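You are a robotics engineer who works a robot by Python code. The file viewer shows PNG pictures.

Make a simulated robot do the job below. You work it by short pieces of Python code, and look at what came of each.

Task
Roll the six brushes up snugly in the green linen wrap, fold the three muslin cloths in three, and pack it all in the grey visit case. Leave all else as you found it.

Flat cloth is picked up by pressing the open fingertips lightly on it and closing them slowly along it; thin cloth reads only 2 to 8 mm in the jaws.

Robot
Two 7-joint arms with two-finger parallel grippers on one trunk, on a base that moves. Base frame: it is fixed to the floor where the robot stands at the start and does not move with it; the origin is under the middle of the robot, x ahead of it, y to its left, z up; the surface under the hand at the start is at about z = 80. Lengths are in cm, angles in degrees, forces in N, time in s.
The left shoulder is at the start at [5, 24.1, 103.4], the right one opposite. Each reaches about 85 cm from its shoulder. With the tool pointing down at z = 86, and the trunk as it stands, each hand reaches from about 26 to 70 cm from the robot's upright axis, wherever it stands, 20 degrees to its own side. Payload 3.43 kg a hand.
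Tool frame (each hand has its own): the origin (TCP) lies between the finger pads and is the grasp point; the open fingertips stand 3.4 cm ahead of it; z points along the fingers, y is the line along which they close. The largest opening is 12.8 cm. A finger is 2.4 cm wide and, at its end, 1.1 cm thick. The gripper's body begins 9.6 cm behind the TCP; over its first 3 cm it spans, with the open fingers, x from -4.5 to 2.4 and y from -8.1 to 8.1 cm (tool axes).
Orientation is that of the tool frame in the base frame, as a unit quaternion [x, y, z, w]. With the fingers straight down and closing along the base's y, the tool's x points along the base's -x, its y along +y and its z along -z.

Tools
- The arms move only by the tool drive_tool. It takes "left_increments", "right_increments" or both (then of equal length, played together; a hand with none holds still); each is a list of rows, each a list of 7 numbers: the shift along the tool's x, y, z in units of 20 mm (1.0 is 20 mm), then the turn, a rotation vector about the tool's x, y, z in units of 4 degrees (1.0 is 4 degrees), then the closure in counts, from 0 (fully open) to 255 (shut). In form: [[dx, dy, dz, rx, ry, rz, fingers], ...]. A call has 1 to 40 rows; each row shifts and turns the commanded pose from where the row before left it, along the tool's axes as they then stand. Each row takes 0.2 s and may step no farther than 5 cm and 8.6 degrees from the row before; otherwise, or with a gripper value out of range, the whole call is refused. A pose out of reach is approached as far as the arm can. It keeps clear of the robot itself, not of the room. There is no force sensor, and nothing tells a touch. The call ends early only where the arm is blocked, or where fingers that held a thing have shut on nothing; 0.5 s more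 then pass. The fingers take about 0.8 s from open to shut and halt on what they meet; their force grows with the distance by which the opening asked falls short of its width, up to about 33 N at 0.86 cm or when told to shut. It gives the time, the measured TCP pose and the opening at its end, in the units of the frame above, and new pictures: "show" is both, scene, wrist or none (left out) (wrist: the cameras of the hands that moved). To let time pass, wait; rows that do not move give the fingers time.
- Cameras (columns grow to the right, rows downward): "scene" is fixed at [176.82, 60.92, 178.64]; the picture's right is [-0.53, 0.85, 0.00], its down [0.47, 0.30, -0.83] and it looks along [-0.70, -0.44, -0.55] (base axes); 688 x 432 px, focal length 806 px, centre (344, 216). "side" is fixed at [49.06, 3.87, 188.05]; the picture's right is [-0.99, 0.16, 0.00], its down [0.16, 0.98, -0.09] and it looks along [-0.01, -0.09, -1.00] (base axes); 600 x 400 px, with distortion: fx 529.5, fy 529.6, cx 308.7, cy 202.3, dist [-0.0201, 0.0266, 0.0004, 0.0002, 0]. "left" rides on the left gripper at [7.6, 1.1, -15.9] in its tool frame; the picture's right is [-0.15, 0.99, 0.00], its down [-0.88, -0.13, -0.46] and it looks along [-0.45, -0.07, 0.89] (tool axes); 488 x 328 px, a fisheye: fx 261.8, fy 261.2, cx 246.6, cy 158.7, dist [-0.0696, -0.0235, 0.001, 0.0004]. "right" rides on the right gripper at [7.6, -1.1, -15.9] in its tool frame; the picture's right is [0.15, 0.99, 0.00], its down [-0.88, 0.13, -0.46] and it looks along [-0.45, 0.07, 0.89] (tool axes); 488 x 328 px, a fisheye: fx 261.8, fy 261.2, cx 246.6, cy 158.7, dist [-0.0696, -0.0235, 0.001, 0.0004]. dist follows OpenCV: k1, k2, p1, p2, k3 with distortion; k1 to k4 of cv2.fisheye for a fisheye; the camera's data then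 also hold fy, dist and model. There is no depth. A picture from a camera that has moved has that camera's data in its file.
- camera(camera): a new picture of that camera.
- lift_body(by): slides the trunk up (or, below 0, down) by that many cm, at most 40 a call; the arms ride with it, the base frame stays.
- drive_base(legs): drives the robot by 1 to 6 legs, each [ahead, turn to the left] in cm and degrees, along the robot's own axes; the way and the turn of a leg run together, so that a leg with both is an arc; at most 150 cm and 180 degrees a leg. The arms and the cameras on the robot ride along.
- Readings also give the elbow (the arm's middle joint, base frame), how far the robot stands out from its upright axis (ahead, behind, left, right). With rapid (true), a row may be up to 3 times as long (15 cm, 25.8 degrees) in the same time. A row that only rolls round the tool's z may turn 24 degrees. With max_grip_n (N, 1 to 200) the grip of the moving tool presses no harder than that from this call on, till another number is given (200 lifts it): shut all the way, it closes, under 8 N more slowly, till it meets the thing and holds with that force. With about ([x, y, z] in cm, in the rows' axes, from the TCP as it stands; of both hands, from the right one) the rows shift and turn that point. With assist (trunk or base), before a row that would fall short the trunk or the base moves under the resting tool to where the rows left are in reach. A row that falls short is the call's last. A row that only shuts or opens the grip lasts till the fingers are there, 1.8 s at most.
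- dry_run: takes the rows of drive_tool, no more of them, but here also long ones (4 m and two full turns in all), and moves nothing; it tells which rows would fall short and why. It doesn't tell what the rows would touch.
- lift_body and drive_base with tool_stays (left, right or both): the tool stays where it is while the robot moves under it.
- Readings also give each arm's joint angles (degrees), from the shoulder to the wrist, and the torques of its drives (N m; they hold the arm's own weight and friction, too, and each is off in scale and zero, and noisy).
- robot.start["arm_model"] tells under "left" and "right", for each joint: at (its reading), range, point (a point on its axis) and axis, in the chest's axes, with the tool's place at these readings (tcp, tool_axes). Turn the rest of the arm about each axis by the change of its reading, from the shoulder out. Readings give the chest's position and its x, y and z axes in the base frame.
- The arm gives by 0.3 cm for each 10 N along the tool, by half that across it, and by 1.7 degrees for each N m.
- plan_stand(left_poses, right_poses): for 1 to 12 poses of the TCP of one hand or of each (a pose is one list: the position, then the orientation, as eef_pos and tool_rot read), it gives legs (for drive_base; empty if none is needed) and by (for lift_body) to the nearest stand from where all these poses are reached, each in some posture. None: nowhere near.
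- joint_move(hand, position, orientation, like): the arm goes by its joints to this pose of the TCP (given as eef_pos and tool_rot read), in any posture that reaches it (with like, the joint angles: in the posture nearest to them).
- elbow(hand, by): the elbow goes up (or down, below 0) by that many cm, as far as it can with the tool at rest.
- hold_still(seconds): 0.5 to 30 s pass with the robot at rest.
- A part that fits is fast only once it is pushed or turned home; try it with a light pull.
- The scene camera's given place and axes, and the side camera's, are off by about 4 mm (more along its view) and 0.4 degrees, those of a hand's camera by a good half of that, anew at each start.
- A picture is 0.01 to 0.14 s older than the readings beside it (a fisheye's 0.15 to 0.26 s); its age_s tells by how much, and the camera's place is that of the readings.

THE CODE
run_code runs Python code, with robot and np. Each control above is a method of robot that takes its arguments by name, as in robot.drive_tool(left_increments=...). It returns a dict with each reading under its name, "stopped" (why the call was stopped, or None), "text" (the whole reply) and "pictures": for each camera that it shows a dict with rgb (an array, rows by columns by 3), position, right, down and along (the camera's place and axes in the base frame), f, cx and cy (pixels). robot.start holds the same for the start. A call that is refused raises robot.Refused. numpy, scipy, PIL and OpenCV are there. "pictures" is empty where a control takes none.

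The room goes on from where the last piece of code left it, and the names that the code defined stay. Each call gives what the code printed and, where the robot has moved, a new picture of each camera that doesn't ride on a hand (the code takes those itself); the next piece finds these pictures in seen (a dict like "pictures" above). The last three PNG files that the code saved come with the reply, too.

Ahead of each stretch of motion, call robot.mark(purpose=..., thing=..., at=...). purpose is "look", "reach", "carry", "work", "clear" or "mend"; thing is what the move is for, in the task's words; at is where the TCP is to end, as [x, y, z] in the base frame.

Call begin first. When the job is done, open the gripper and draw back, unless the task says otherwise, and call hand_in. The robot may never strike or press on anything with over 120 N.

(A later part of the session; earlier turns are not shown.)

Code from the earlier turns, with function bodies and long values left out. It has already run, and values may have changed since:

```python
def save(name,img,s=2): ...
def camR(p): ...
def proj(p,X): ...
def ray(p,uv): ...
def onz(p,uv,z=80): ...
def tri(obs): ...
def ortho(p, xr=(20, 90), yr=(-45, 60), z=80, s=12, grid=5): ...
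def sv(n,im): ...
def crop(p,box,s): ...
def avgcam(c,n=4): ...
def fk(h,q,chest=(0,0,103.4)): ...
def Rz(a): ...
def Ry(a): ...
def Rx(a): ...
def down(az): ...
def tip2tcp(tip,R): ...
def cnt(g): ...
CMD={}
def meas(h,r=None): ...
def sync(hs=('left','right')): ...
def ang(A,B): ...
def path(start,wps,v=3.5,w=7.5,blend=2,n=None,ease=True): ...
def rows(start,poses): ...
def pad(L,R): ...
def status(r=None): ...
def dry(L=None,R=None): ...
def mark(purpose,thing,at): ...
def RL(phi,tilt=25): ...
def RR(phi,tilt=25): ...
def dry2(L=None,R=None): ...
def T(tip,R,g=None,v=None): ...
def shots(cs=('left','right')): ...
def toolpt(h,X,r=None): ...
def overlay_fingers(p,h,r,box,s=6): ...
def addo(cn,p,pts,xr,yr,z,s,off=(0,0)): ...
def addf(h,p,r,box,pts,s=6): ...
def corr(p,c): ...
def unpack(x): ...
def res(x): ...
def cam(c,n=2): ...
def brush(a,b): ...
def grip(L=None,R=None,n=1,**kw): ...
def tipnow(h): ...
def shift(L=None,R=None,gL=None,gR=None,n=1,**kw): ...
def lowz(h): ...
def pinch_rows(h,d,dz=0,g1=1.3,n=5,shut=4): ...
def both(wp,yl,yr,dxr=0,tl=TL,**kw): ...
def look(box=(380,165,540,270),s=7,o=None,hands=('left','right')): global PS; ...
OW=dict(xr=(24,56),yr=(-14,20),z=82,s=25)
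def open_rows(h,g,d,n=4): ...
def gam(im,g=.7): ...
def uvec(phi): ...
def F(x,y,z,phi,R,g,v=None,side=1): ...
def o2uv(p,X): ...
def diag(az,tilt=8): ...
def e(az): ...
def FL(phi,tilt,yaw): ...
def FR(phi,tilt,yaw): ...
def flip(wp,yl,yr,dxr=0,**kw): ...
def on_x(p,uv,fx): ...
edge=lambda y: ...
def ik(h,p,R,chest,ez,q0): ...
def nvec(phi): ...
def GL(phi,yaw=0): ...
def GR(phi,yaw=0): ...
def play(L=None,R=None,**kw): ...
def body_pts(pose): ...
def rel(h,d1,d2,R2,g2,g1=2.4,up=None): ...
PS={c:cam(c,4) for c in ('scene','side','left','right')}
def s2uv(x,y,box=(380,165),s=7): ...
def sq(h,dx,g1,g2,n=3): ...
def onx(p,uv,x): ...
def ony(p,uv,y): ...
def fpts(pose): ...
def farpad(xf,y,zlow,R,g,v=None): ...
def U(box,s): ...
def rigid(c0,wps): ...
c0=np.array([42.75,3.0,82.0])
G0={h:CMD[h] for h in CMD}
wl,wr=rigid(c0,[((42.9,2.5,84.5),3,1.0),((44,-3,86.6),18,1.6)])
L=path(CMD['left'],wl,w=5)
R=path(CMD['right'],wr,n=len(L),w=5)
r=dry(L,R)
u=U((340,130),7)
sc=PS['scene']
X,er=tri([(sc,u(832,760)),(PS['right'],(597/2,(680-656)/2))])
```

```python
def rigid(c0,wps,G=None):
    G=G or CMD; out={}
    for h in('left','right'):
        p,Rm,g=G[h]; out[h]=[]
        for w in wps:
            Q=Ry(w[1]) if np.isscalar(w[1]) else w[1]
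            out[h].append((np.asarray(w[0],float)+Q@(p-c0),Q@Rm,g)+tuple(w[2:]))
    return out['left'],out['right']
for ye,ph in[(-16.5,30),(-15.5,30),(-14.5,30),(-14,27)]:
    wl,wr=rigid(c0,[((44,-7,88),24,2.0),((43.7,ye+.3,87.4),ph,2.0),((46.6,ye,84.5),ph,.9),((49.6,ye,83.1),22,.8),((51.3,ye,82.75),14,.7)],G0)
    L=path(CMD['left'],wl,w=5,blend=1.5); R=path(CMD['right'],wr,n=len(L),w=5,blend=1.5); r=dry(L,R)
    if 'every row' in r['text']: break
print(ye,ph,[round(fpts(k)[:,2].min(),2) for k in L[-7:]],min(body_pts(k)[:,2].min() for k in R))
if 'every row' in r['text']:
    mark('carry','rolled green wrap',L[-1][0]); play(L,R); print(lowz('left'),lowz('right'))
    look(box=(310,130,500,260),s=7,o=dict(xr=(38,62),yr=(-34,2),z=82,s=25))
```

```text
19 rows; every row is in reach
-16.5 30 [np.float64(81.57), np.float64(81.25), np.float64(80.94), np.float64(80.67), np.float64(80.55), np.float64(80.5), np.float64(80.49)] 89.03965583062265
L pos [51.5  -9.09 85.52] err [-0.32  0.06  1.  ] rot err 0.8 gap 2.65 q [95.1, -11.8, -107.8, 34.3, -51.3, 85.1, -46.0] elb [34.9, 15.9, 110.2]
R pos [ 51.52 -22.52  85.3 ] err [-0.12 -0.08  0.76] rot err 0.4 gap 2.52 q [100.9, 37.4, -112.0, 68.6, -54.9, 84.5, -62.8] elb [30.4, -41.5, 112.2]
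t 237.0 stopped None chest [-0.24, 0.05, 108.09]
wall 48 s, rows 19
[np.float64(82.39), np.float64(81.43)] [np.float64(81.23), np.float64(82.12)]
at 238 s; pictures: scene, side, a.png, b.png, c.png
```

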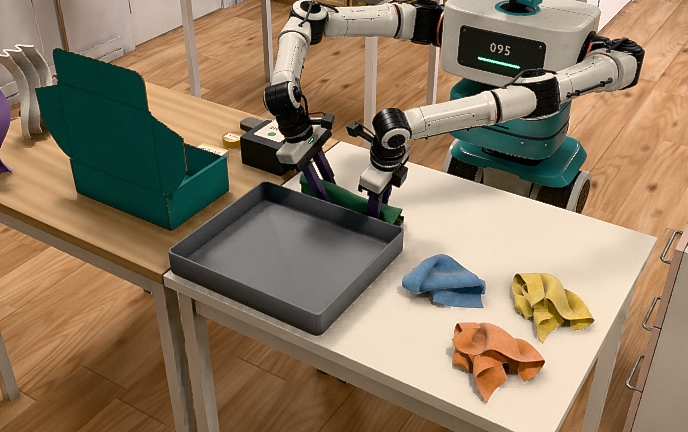

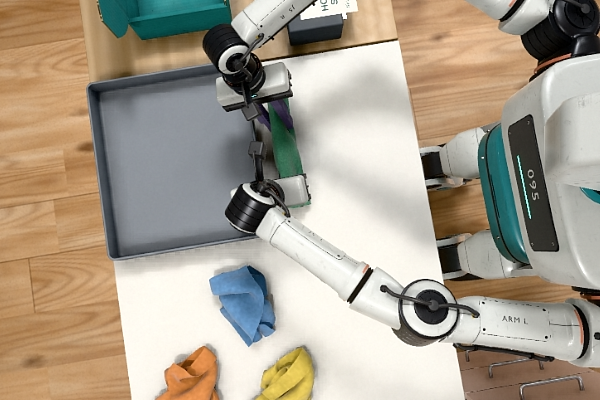

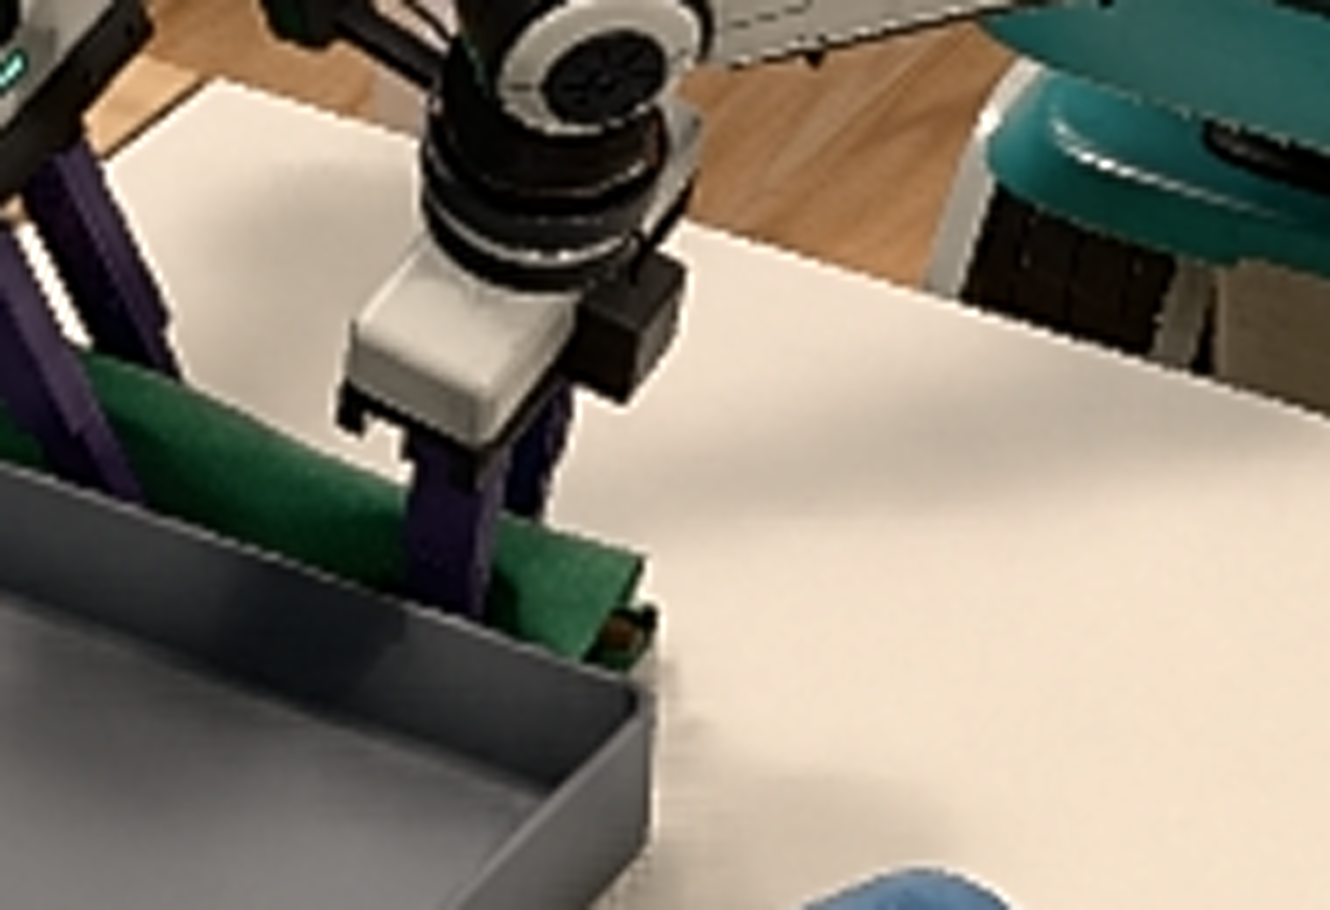

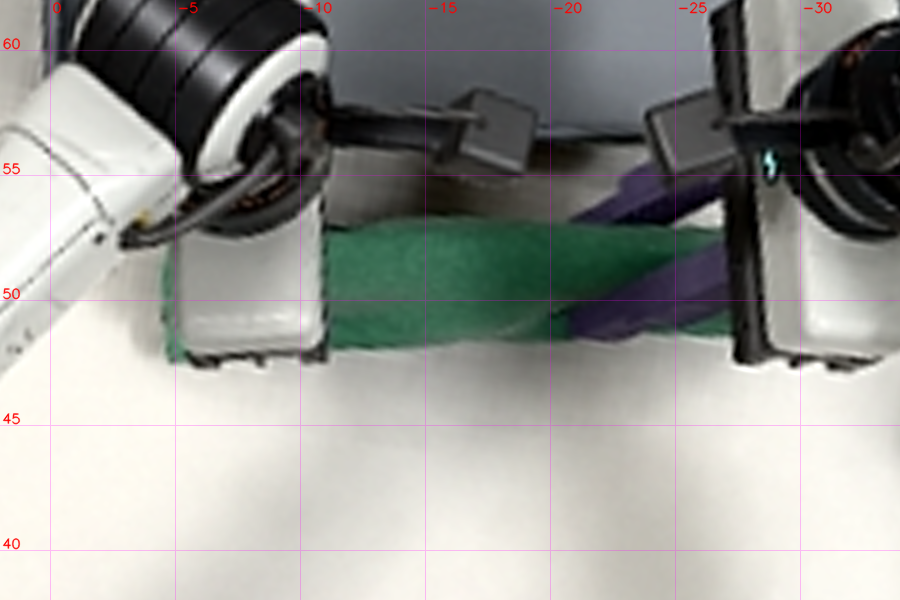

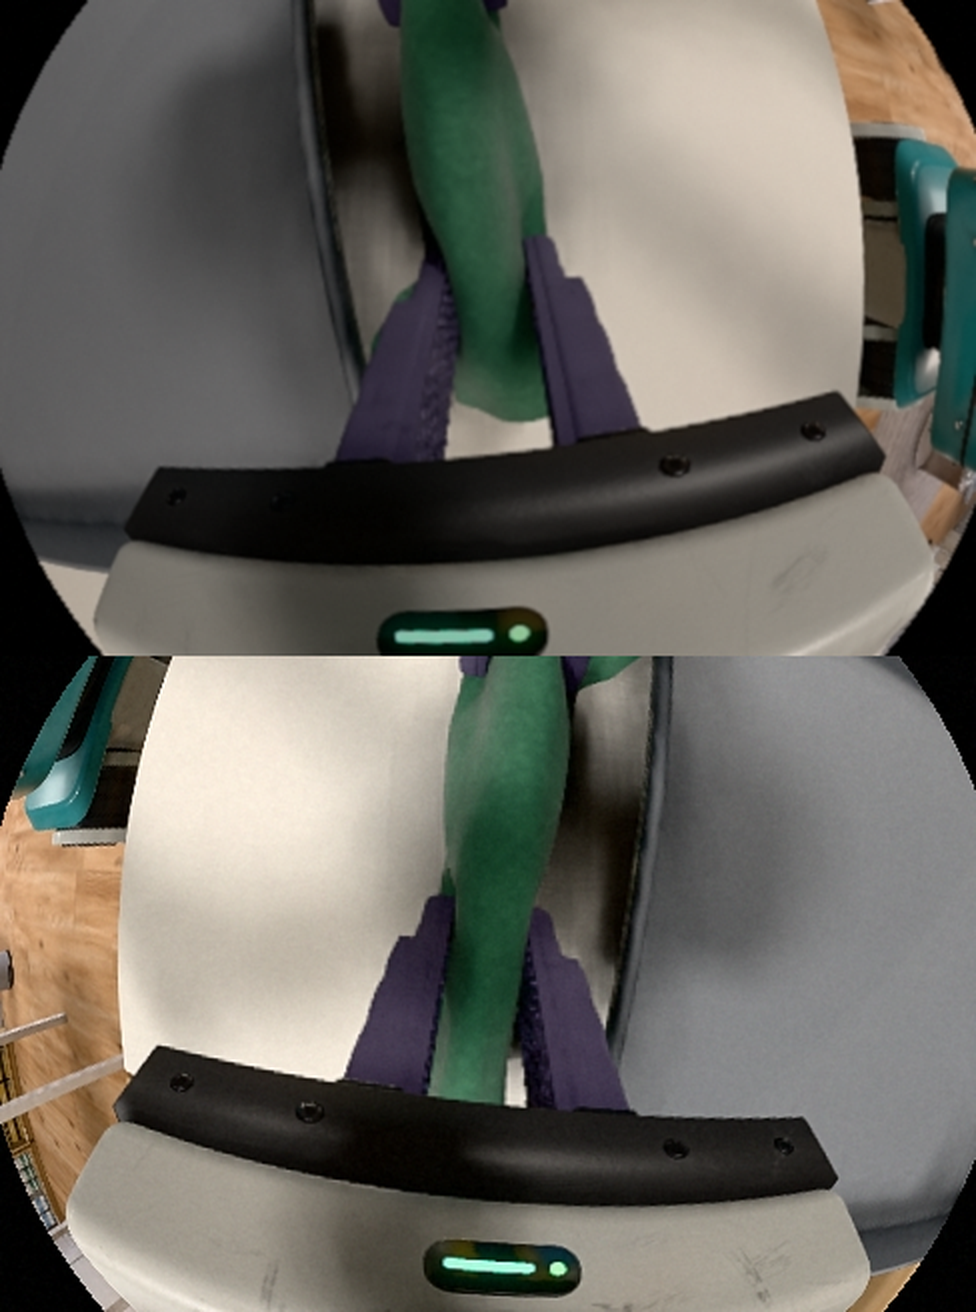

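```python
sc=cam('scene',6)
sv('a.png',gam(crop(sc,(378,196,414,236),24),.6))
sv('b.png',np.hstack([gam(crop(PS['left'],(160,90,300,230),5),.6),gam(crop(PS['right'],(200,0,340,140),5),.6)]))
print([onz(PS['right'],q,80.3).round(1) for q in [(320,2),(305,13),(290,14)]],[onz(PS['left'],q,80.3).round(1) for q in [(186,172),(200,146),(209,143)]])
```

```text
[array([55.8, -7.9, 80.3]), array([54.5, -9.5, 80.3]), array([53.1, -9.8, 80.3])] [array([56. , -7.2, 80.3]), array([54.4, -9.2, 80.3]), array([53.5, -9.3, 80.3])]
at 241 s; pictures: a.png, b.png
```

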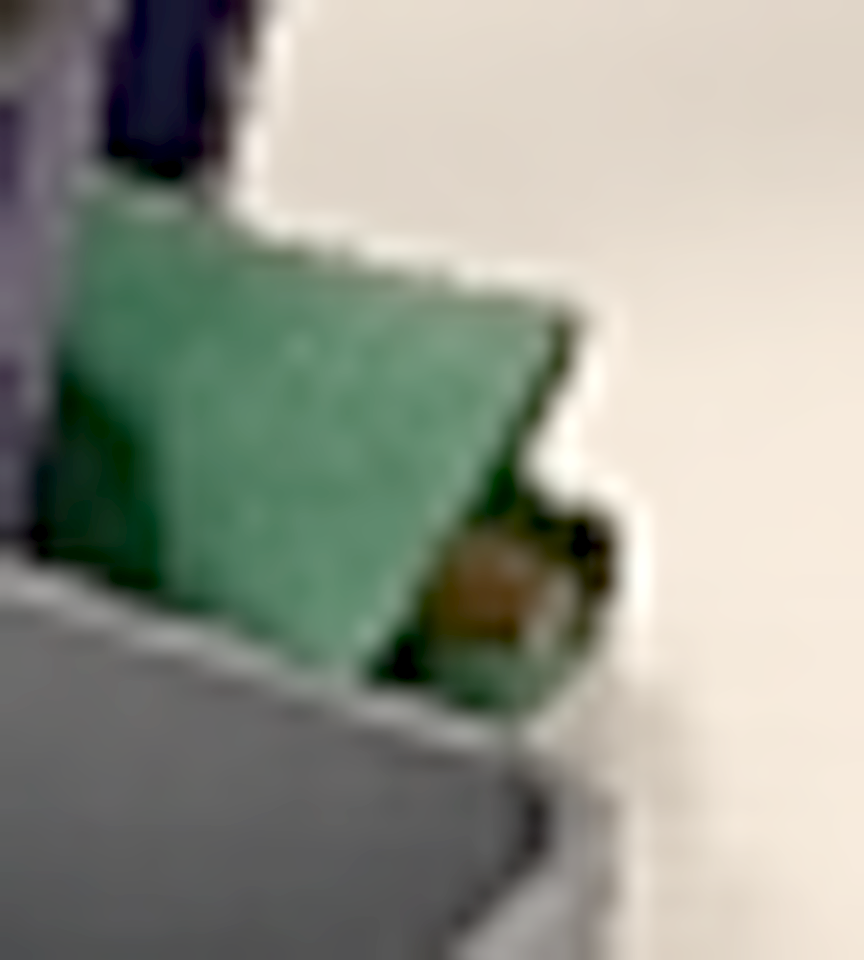

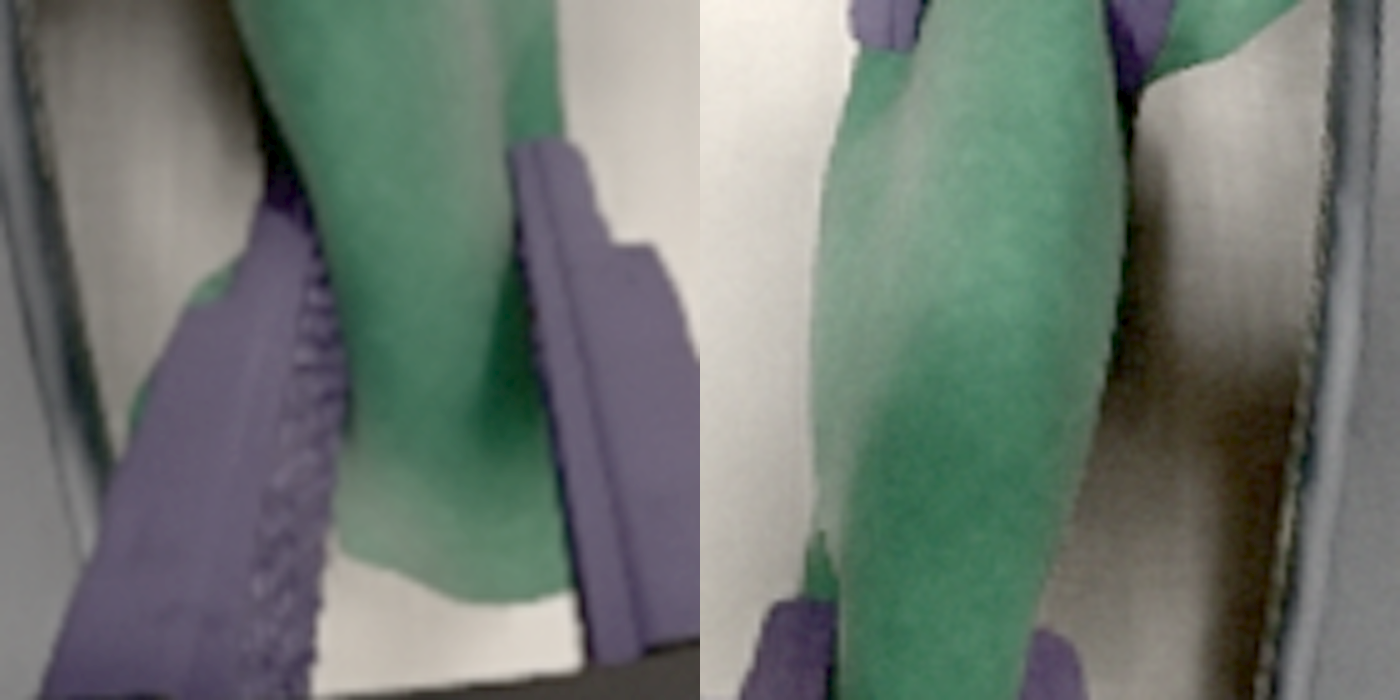

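```python
def letgo(h,end,g1=4.9):
    p,Rm,g=CMD[h]; p=p+[-.25,0,.75]
    a=[(p,Rm,2.6),(p+[-.15,0,-.1],Rm,3.6),(p+[-.3,0,-.1],Rm,g1)]
    return a,[(p+[-.6,0,4.2],Rm,g1,1.3)]+end
aL,wl=letgo('left',[T((49,1.5,87.5),FL(0,35,0),5),T((49.0,1.5,86),FL(0,55,0),5)])
aR,wr=letgo('right',[T((48,-30,89),FR(0,25,0),5),T((48,-32,89.5),FR(0,32,0),5)])
L=aL+path(aL[-1],wl,v=2.6,w=7); R=aR+path(aR[-1],wr,v=2.6,w=7,n=len(L)-3)
r=dry(L,R)
if 'every row' in r['text']:
    mark('clear','rolled green wrap',L[-1][0]); play(L,R,max_grip_n=200)
    look(box=(310,130,500,260),s=7,o=dict(xr=(38,62),yr=(-34,2),z=82,s=25))
```

```text
17 rows; every row is in reach
L pos [49.05  4.33 87.96] err [0.05 0.04 0.01] rot err 0.1 gap 4.87 q [84.8, 45.3, -94.8, 93.9, -46.1, 46.0, -64.4] elb [28.1, 44.8, 106.0]
R pos [ 48.01 -34.06  92.31] err [ 0.01 -0.26 -0.07] rot err 0.3 gap 4.89 q [106.1, 67.0, -104.9, 81.7, -52.4, 83.5, -77.6] elb [18.5, -51.9, 111.6]
t 248.2 stopped None chest [-0.0, 0.0, 108.24]
wall 23 s, rows 17
at 248 s; pictures: scene, side, a.png, b.png, c.png
```

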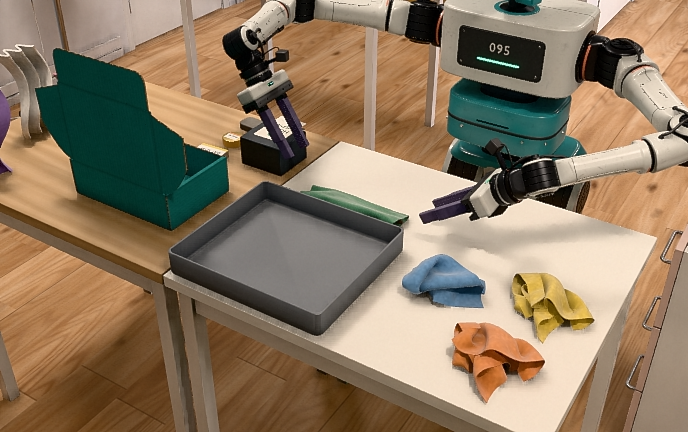

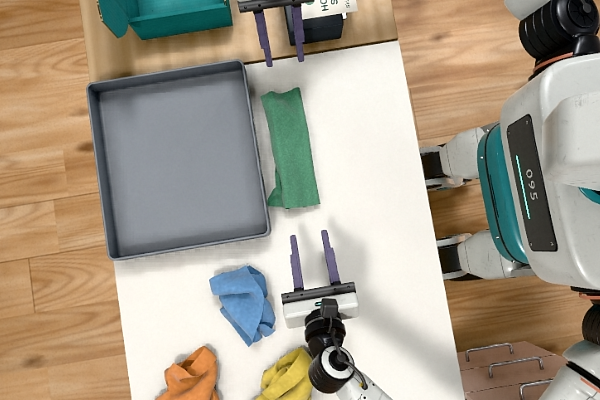

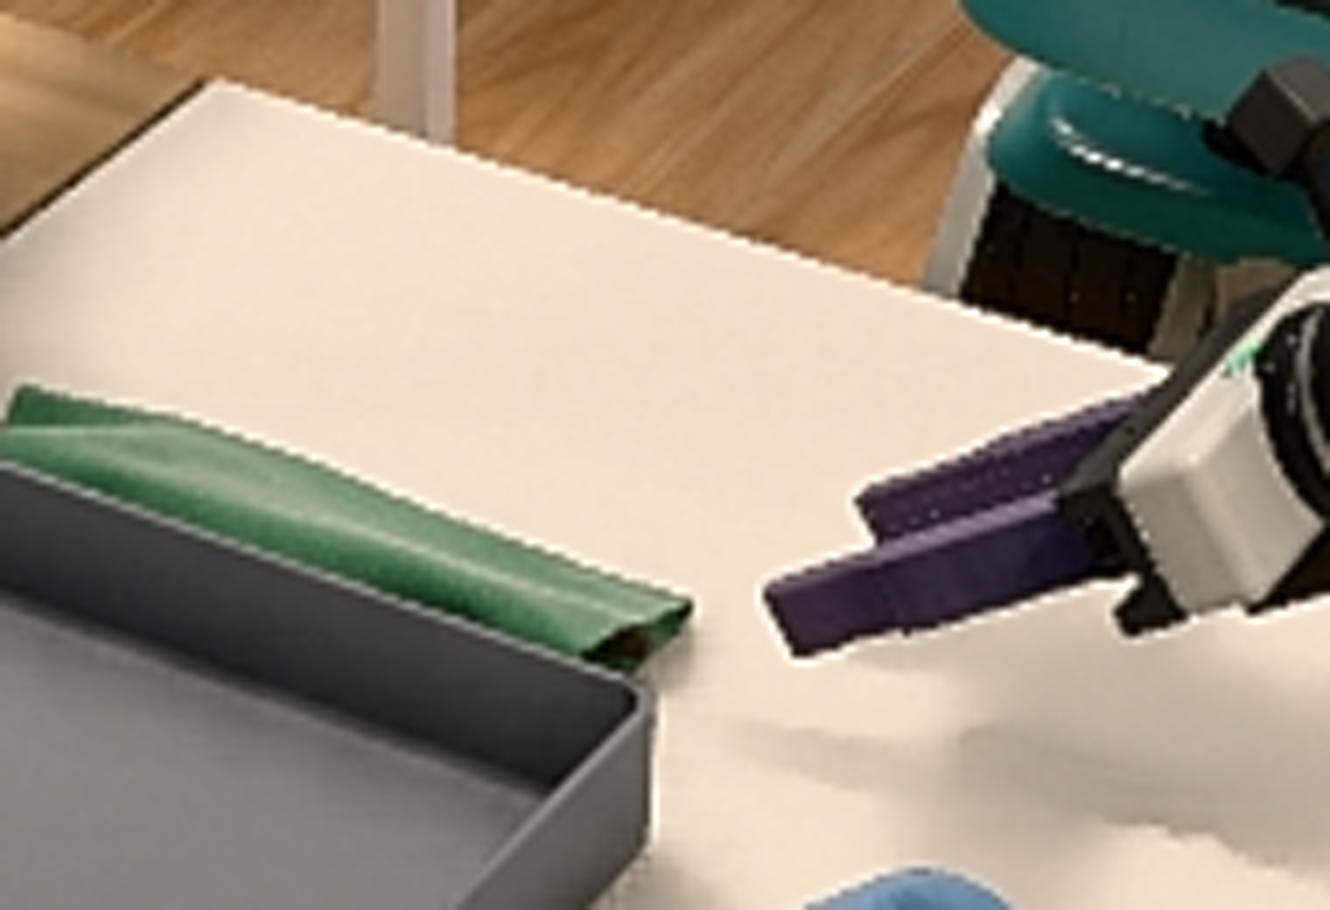

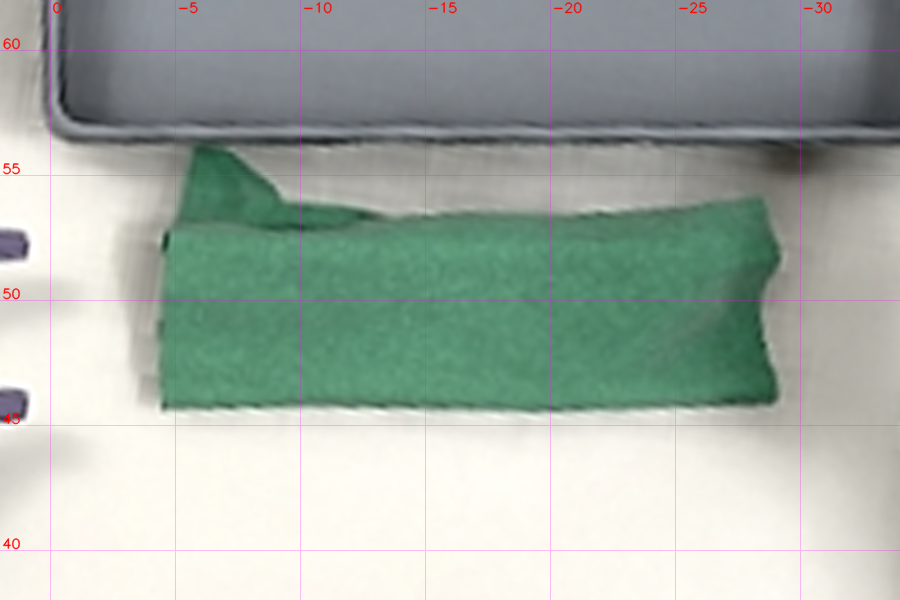

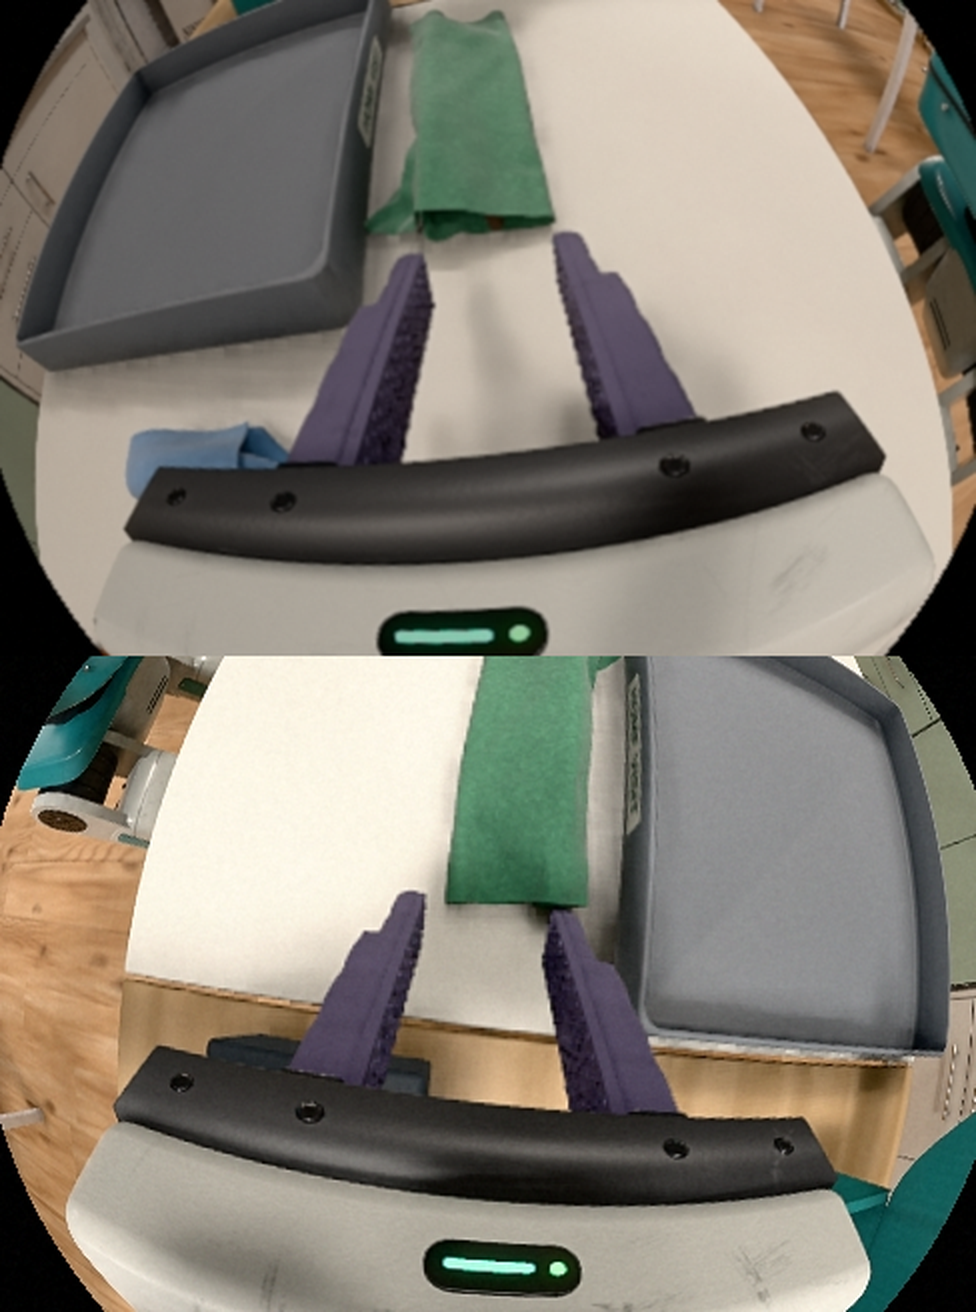

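```python
tl=26; yl,yr=-10.8,-18.2; RLq,RRq=FL(0,tl,0),FR(0,tl,0)
L=path(CMD['left'],[farpad(53.5,yl+3,85.5,FL(0,34,0),8.6),farpad(53.75,yl+.5,83,RLq,8.6,1.5),farpad(53.75,yl,80.3,RLq,8.6,1.2)],v=2.4,w=6,blend=1.5)
R=path(CMD['right'],[farpad(53.5,yr-3,85.5,FR(0,28,0),8.6),farpad(53.75,yr-.5,83,RRq,8.6,1.5),farpad(53.75,yr,80.25,RRq,8.6,1.2)],v=2.4,w=6,blend=1.5,n=len(L))
L2=path(L[-1],[farpad(44.0,yl,80.25,RLq,8.6)],v=1.1); R2=path(R[-1],[farpad(44.0,yr,80.22,RRq,8.6)],v=1.1,n=len(L2))
r=dry(L+L2,R+R2)
OW2=dict(xr=(30,58),yr=(-34,2),z=81.5,s=25); BX=(330,130,500,250)
if 'every row' in r['text']:
    mark('mend','rolled green wrap',L2[-1][0]); play(L+L2,R+R2); print(lowz('left'),lowz('right'))
    look(box=BX,s=8,o=OW2)
```

```text
22 rows; every row is in reach
L pos [39.68 -9.3  83.82] err [-0.02  0.01 -0.01] rot err 0.1 gap 8.63 q [110.0, 9.9, -117.9, 101.4, -68.4, 37.7, -10.6] elb [34.31, 27.7, 117.9]
R pos [ 39.67 -19.88  83.86] err [-0.03 -0.19  0.06] rot err 0.3 gap 8.59 q [104.7, 65.4, -113.7, 116.8, -69.8, 59.0, -47.3] elb [19.3, -51.5, 111.2]
t 252.9 stopped None chest [-0.0, 0.0, 108.23]
wall 24 s, rows 22
[np.float64(80.23), np.float64(80.24)] [np.float64(80.28), np.float64(80.28)]
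at 253 s; pictures: scene, side, a.png, b.png, c.png
```

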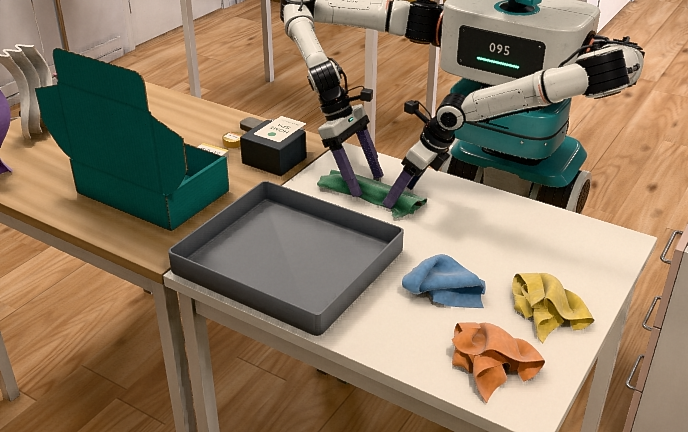

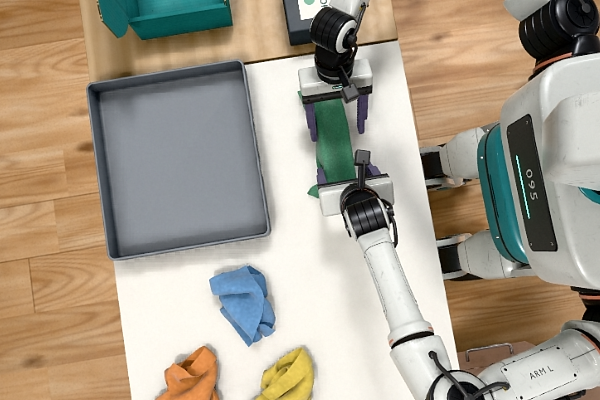

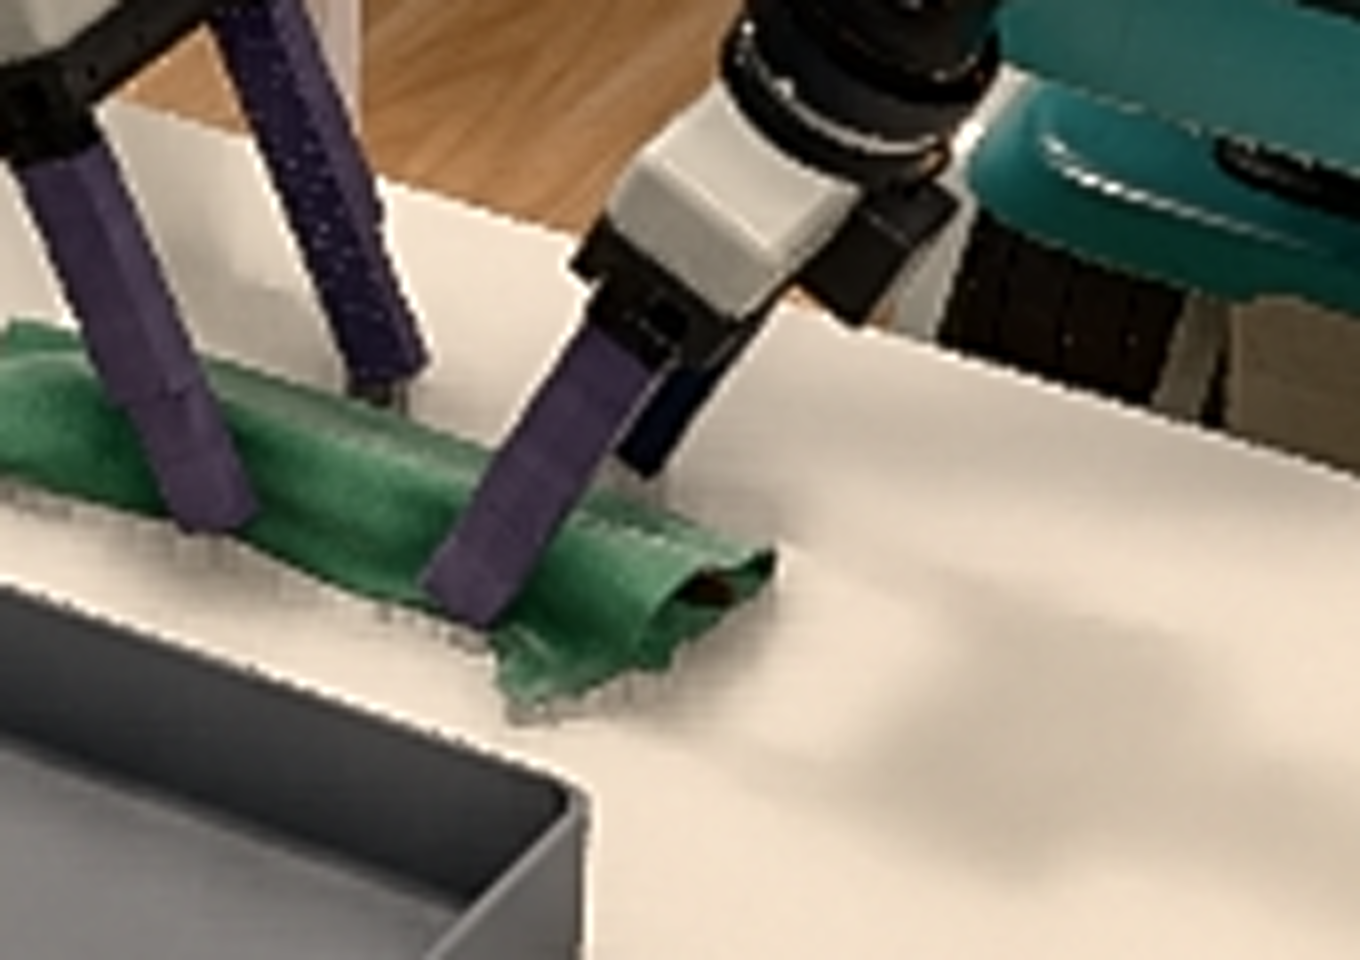

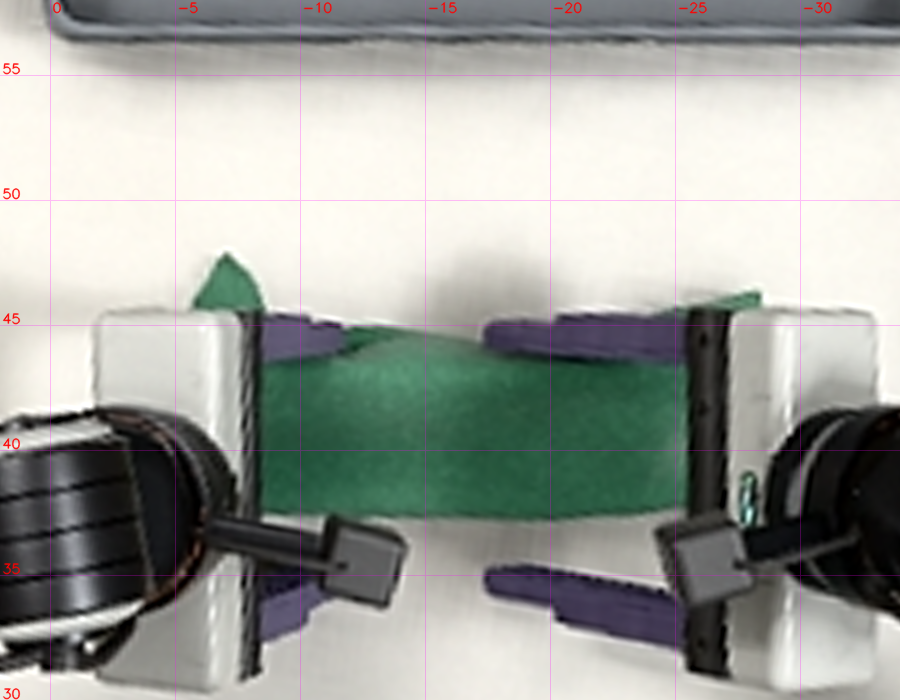

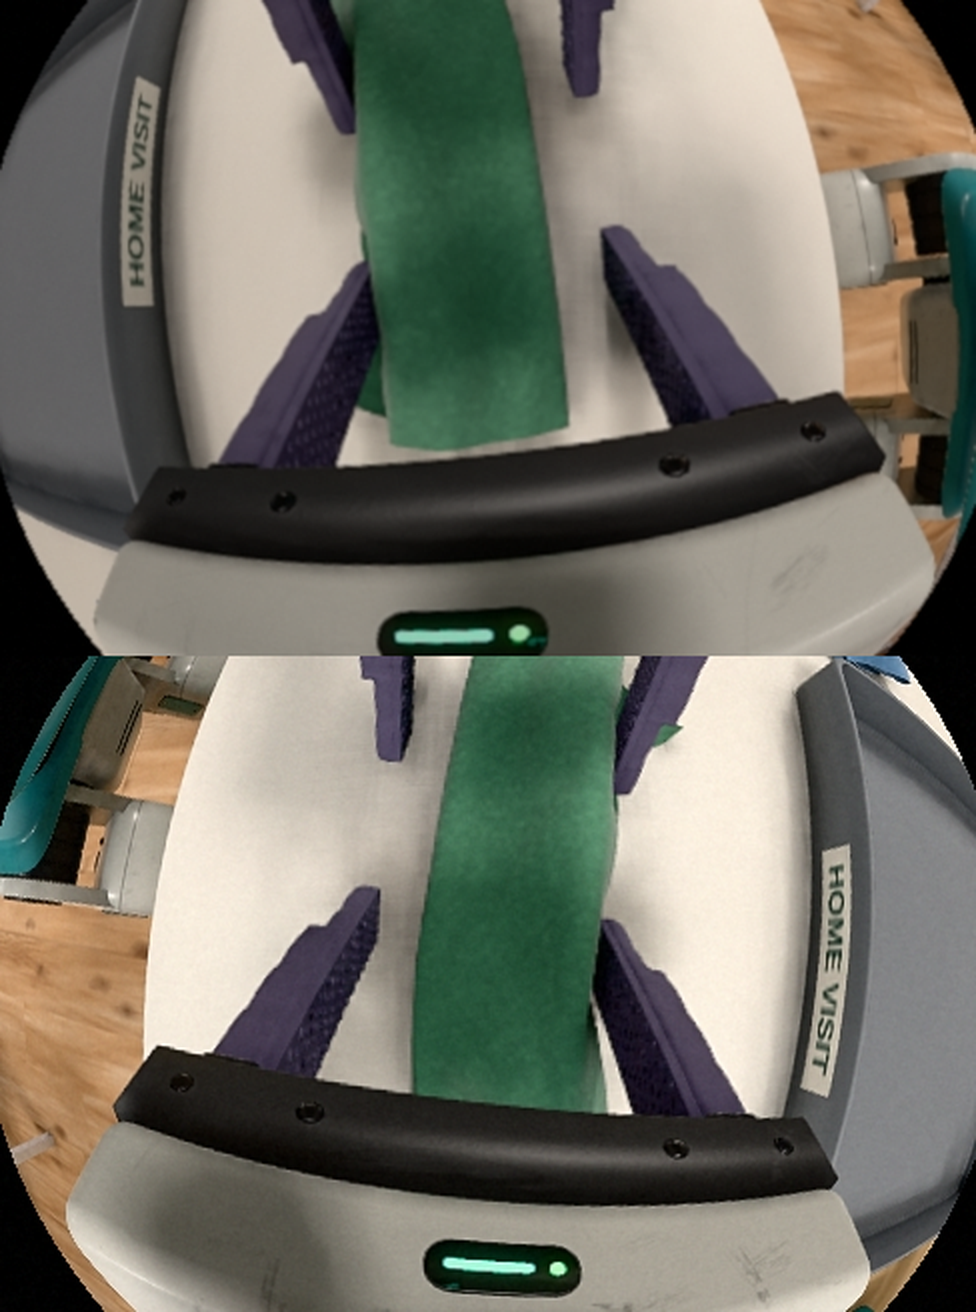

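```python
def sq2(h,g1,n,xf=None):
    p,Rm,g0=CMD[h]
    return [(p+np.array([(g0-g)/2,0,0]),Rm,g) for g in np.linspace(g0,g1,n+1)[1:]]
L=sq2('left',3.6,8); R=sq2('right',3.6,8)
L.append((L[-1][0],L[-1][1],3.3)); R.append((R[-1][0],R[-1][1],3.3))
mark('work','green linen wrap with the brushes',L[-1][0]); play(L,R,max_grip_n=200)
BX=(310,130,480,250); look(box=BX,s=8,o=OW2)
```

```text
STOPPED time_s: 256.0
left_eef_pos: [42.19, -9.29, 83.8]
left_tool_rot: [-0.688, 0.69, -0.159, -0.162]
left_finger_gap: 3.32
left_joint angles: [107.0, 10.2, -116.0, 95.6, -65.9, 41.1, -16.9]
left_joint torques: [13.05, 1.34, 5.82, -0.99, 0.08, -0.42, -0.12]
left_elbow: [34.7, 27.8, 116.5]
right_eef_pos: [42.25, -19.86, 83.94]
right_tool_rot: [0.69, 0.687, 0.159, -0.162]
right_finger_gap: 3.3
right_joint angles: [104.7, 61.6, -114.0, 110.7, -66.8, 59.1, -50.1]
right_joint torques: [10.11, -1.45, 6.08, -1.03, 0.1, -0.17, 0.04]
right_elbow: [21.0, -50.5, 111.6]
left joints allow a turn about the tool's z of: [160.0, -240.0]
right joints allow a turn about the tool's z of: [230.0, -120.0]
trunk travel left (down, up): [-25.4, 14.7]
robot x, y, heading: [-0.2, -0.03, 0.1]
stands out: [49.0, 28.0, 34.0, 57.0]
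chest position: [-0.01, 0.01, 108.28]
chest axes: [[1.0, 0.0, 0.0002], [0.0, 1.0, -0.0002], [-0.0002, 0.0002, 1.0]]
stopped in row 9 (left hand): the held thing left the tool; the commanded pose is now the measured one
L pos [42.19 -9.29 83.8 ] err [-0.01  0.02 -0.03] rot err 0.4 gap 3.32 q [107.0, 10.2, -116.0, 95.6, -65.9, 41.1, -16.9] elb [34.7, 27.8, 116.5]
R pos [ 42.25 -19.86  83.94] err [ 0.05 -0.17  0.14] rot err 0.4 gap 3.3 q [104.7, 61.6, -114.0, 110.7, -66.8, 59.1, -50.1] elb [21.0, -50.5, 111.6]
t 256.0 stopped stopped in row 9 (left hand): the held thing left the tool; the commanded pose is now the measured one chest [-0.01, 0.01, 108.28]
wall 52 s, rows 9
at 256 s; pictures: scene, side, a.png, b.png, c.png
```

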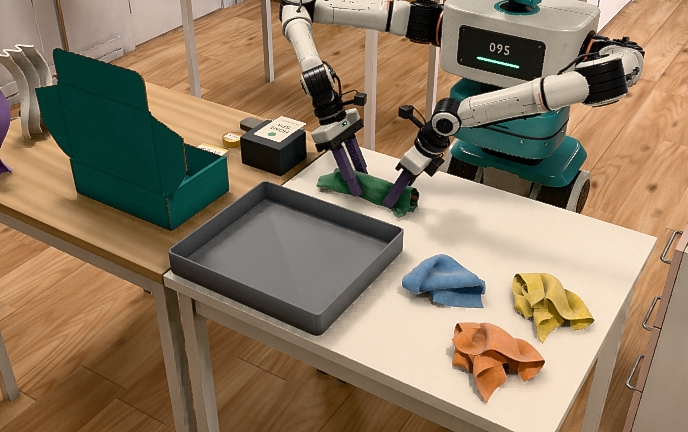

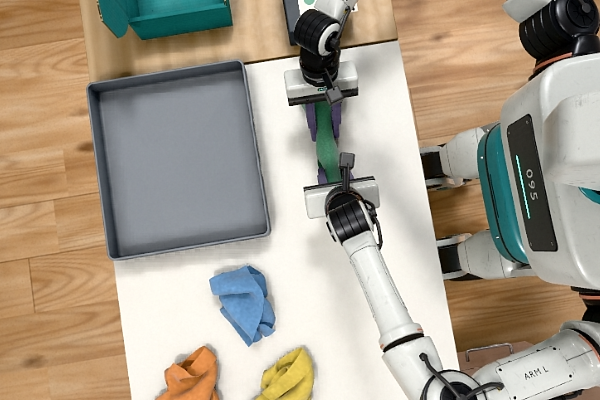

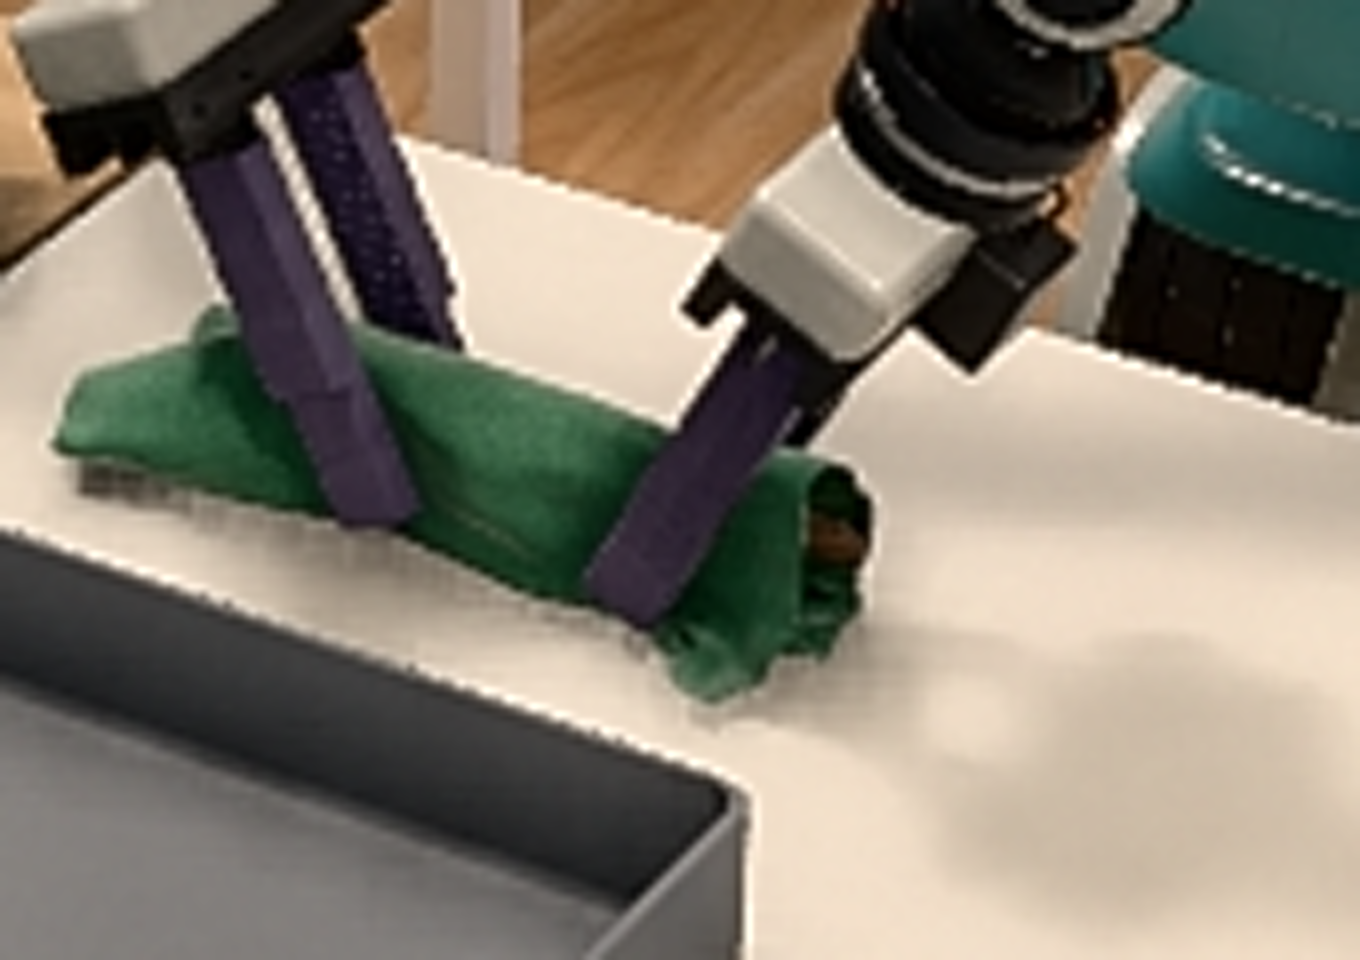

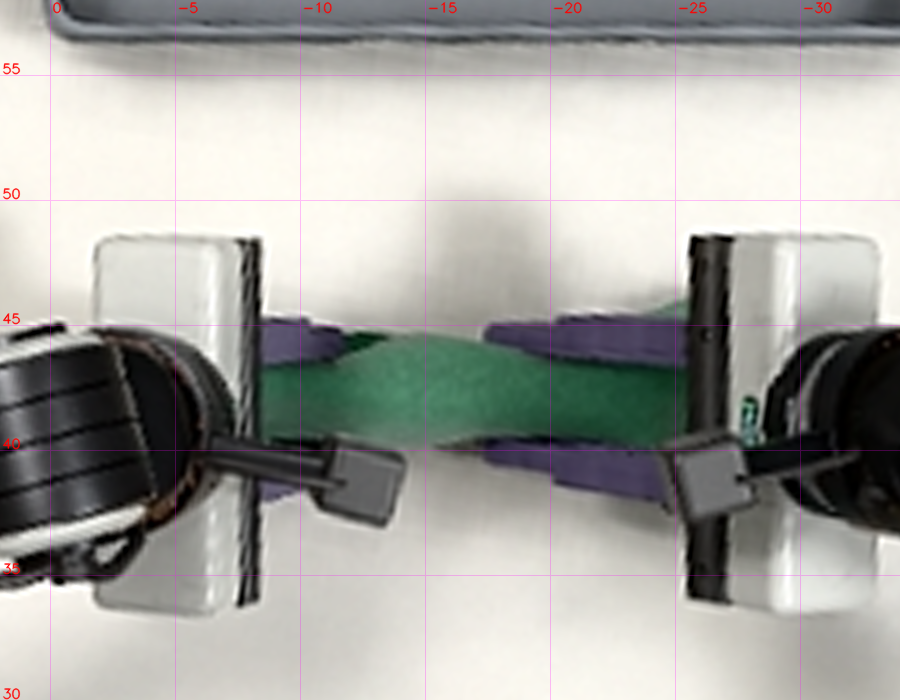

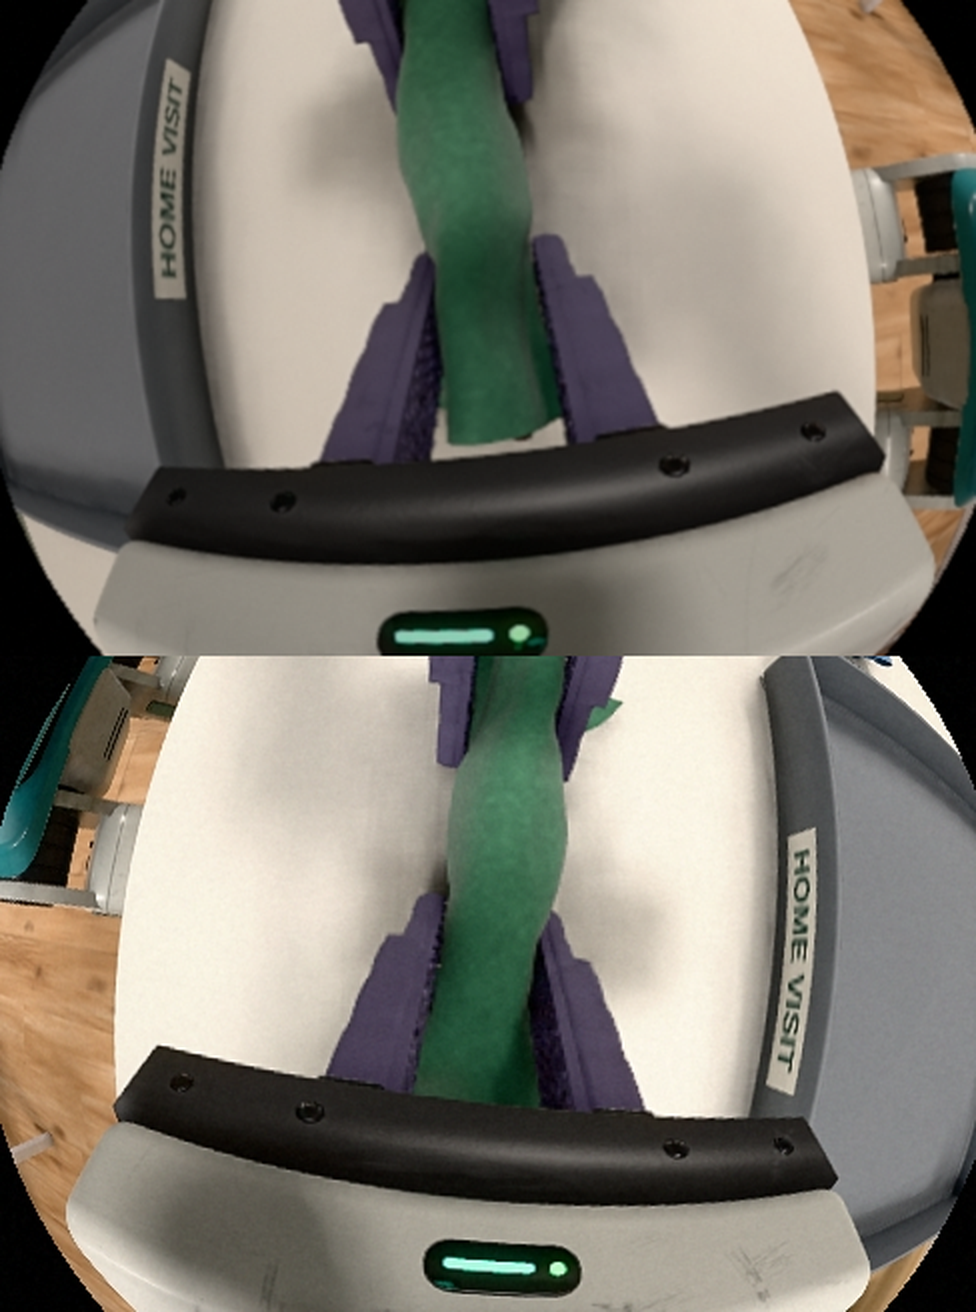

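```python
p,Rm,g0=CMD['left']; pr,Rr_,_=CMD['right']
L=[(p,Rm,4.0),(p,Rm,5.2)]
L+=path(L[-1],[(p+[0,1.6,3.6],Rm,5.4,1.4),T((43.0,-3.5,86.5),FL(0,48,0),4.8),T((43.6,-0.8,83.6),FL(0,68,0),4.4)],v=2.2,w=7,blend=1.5)
R=[(pr,Rr_,3.9)]*len(L)
r=dry(L,R)
if 'every row' in r['text']:
    mark('reach','brush at the mouth of the roll',L[-1][0]); play(L,R); look(box=BX,s=8,o=OW2)
    sv('a.png',np.hstack([gam(crop(PS['scene'],(385,175,435,225),14),.7),gam(crop(PS['left'],(190,70,290,170),7),.6)]))
```

```text
13 rows; every row is in reach
L pos [43.66  2.4  84.9 ] err [0.06 0.05 0.03] rot err 0.3 gap 4.41 q [67.2, 50.4, -87.2, 102.6, -39.9, 36.4, -78.3] elb [24.7, 46.7, 100.1]
R pos [ 42.25 -19.88  83.93] err [ 0.   -0.02 -0.01] rot err 0.2 gap 3.91 q [104.6, 61.5, -114.0, 110.7, -66.7, 59.2, -50.2] elb [21.1, -50.5, 111.6]
t 260.1 stopped None chest [-0.0, 0.0, 108.28]
wall 35 s, rows 13
at 260 s; pictures: scene, side, b.png, c.png, a.png
```

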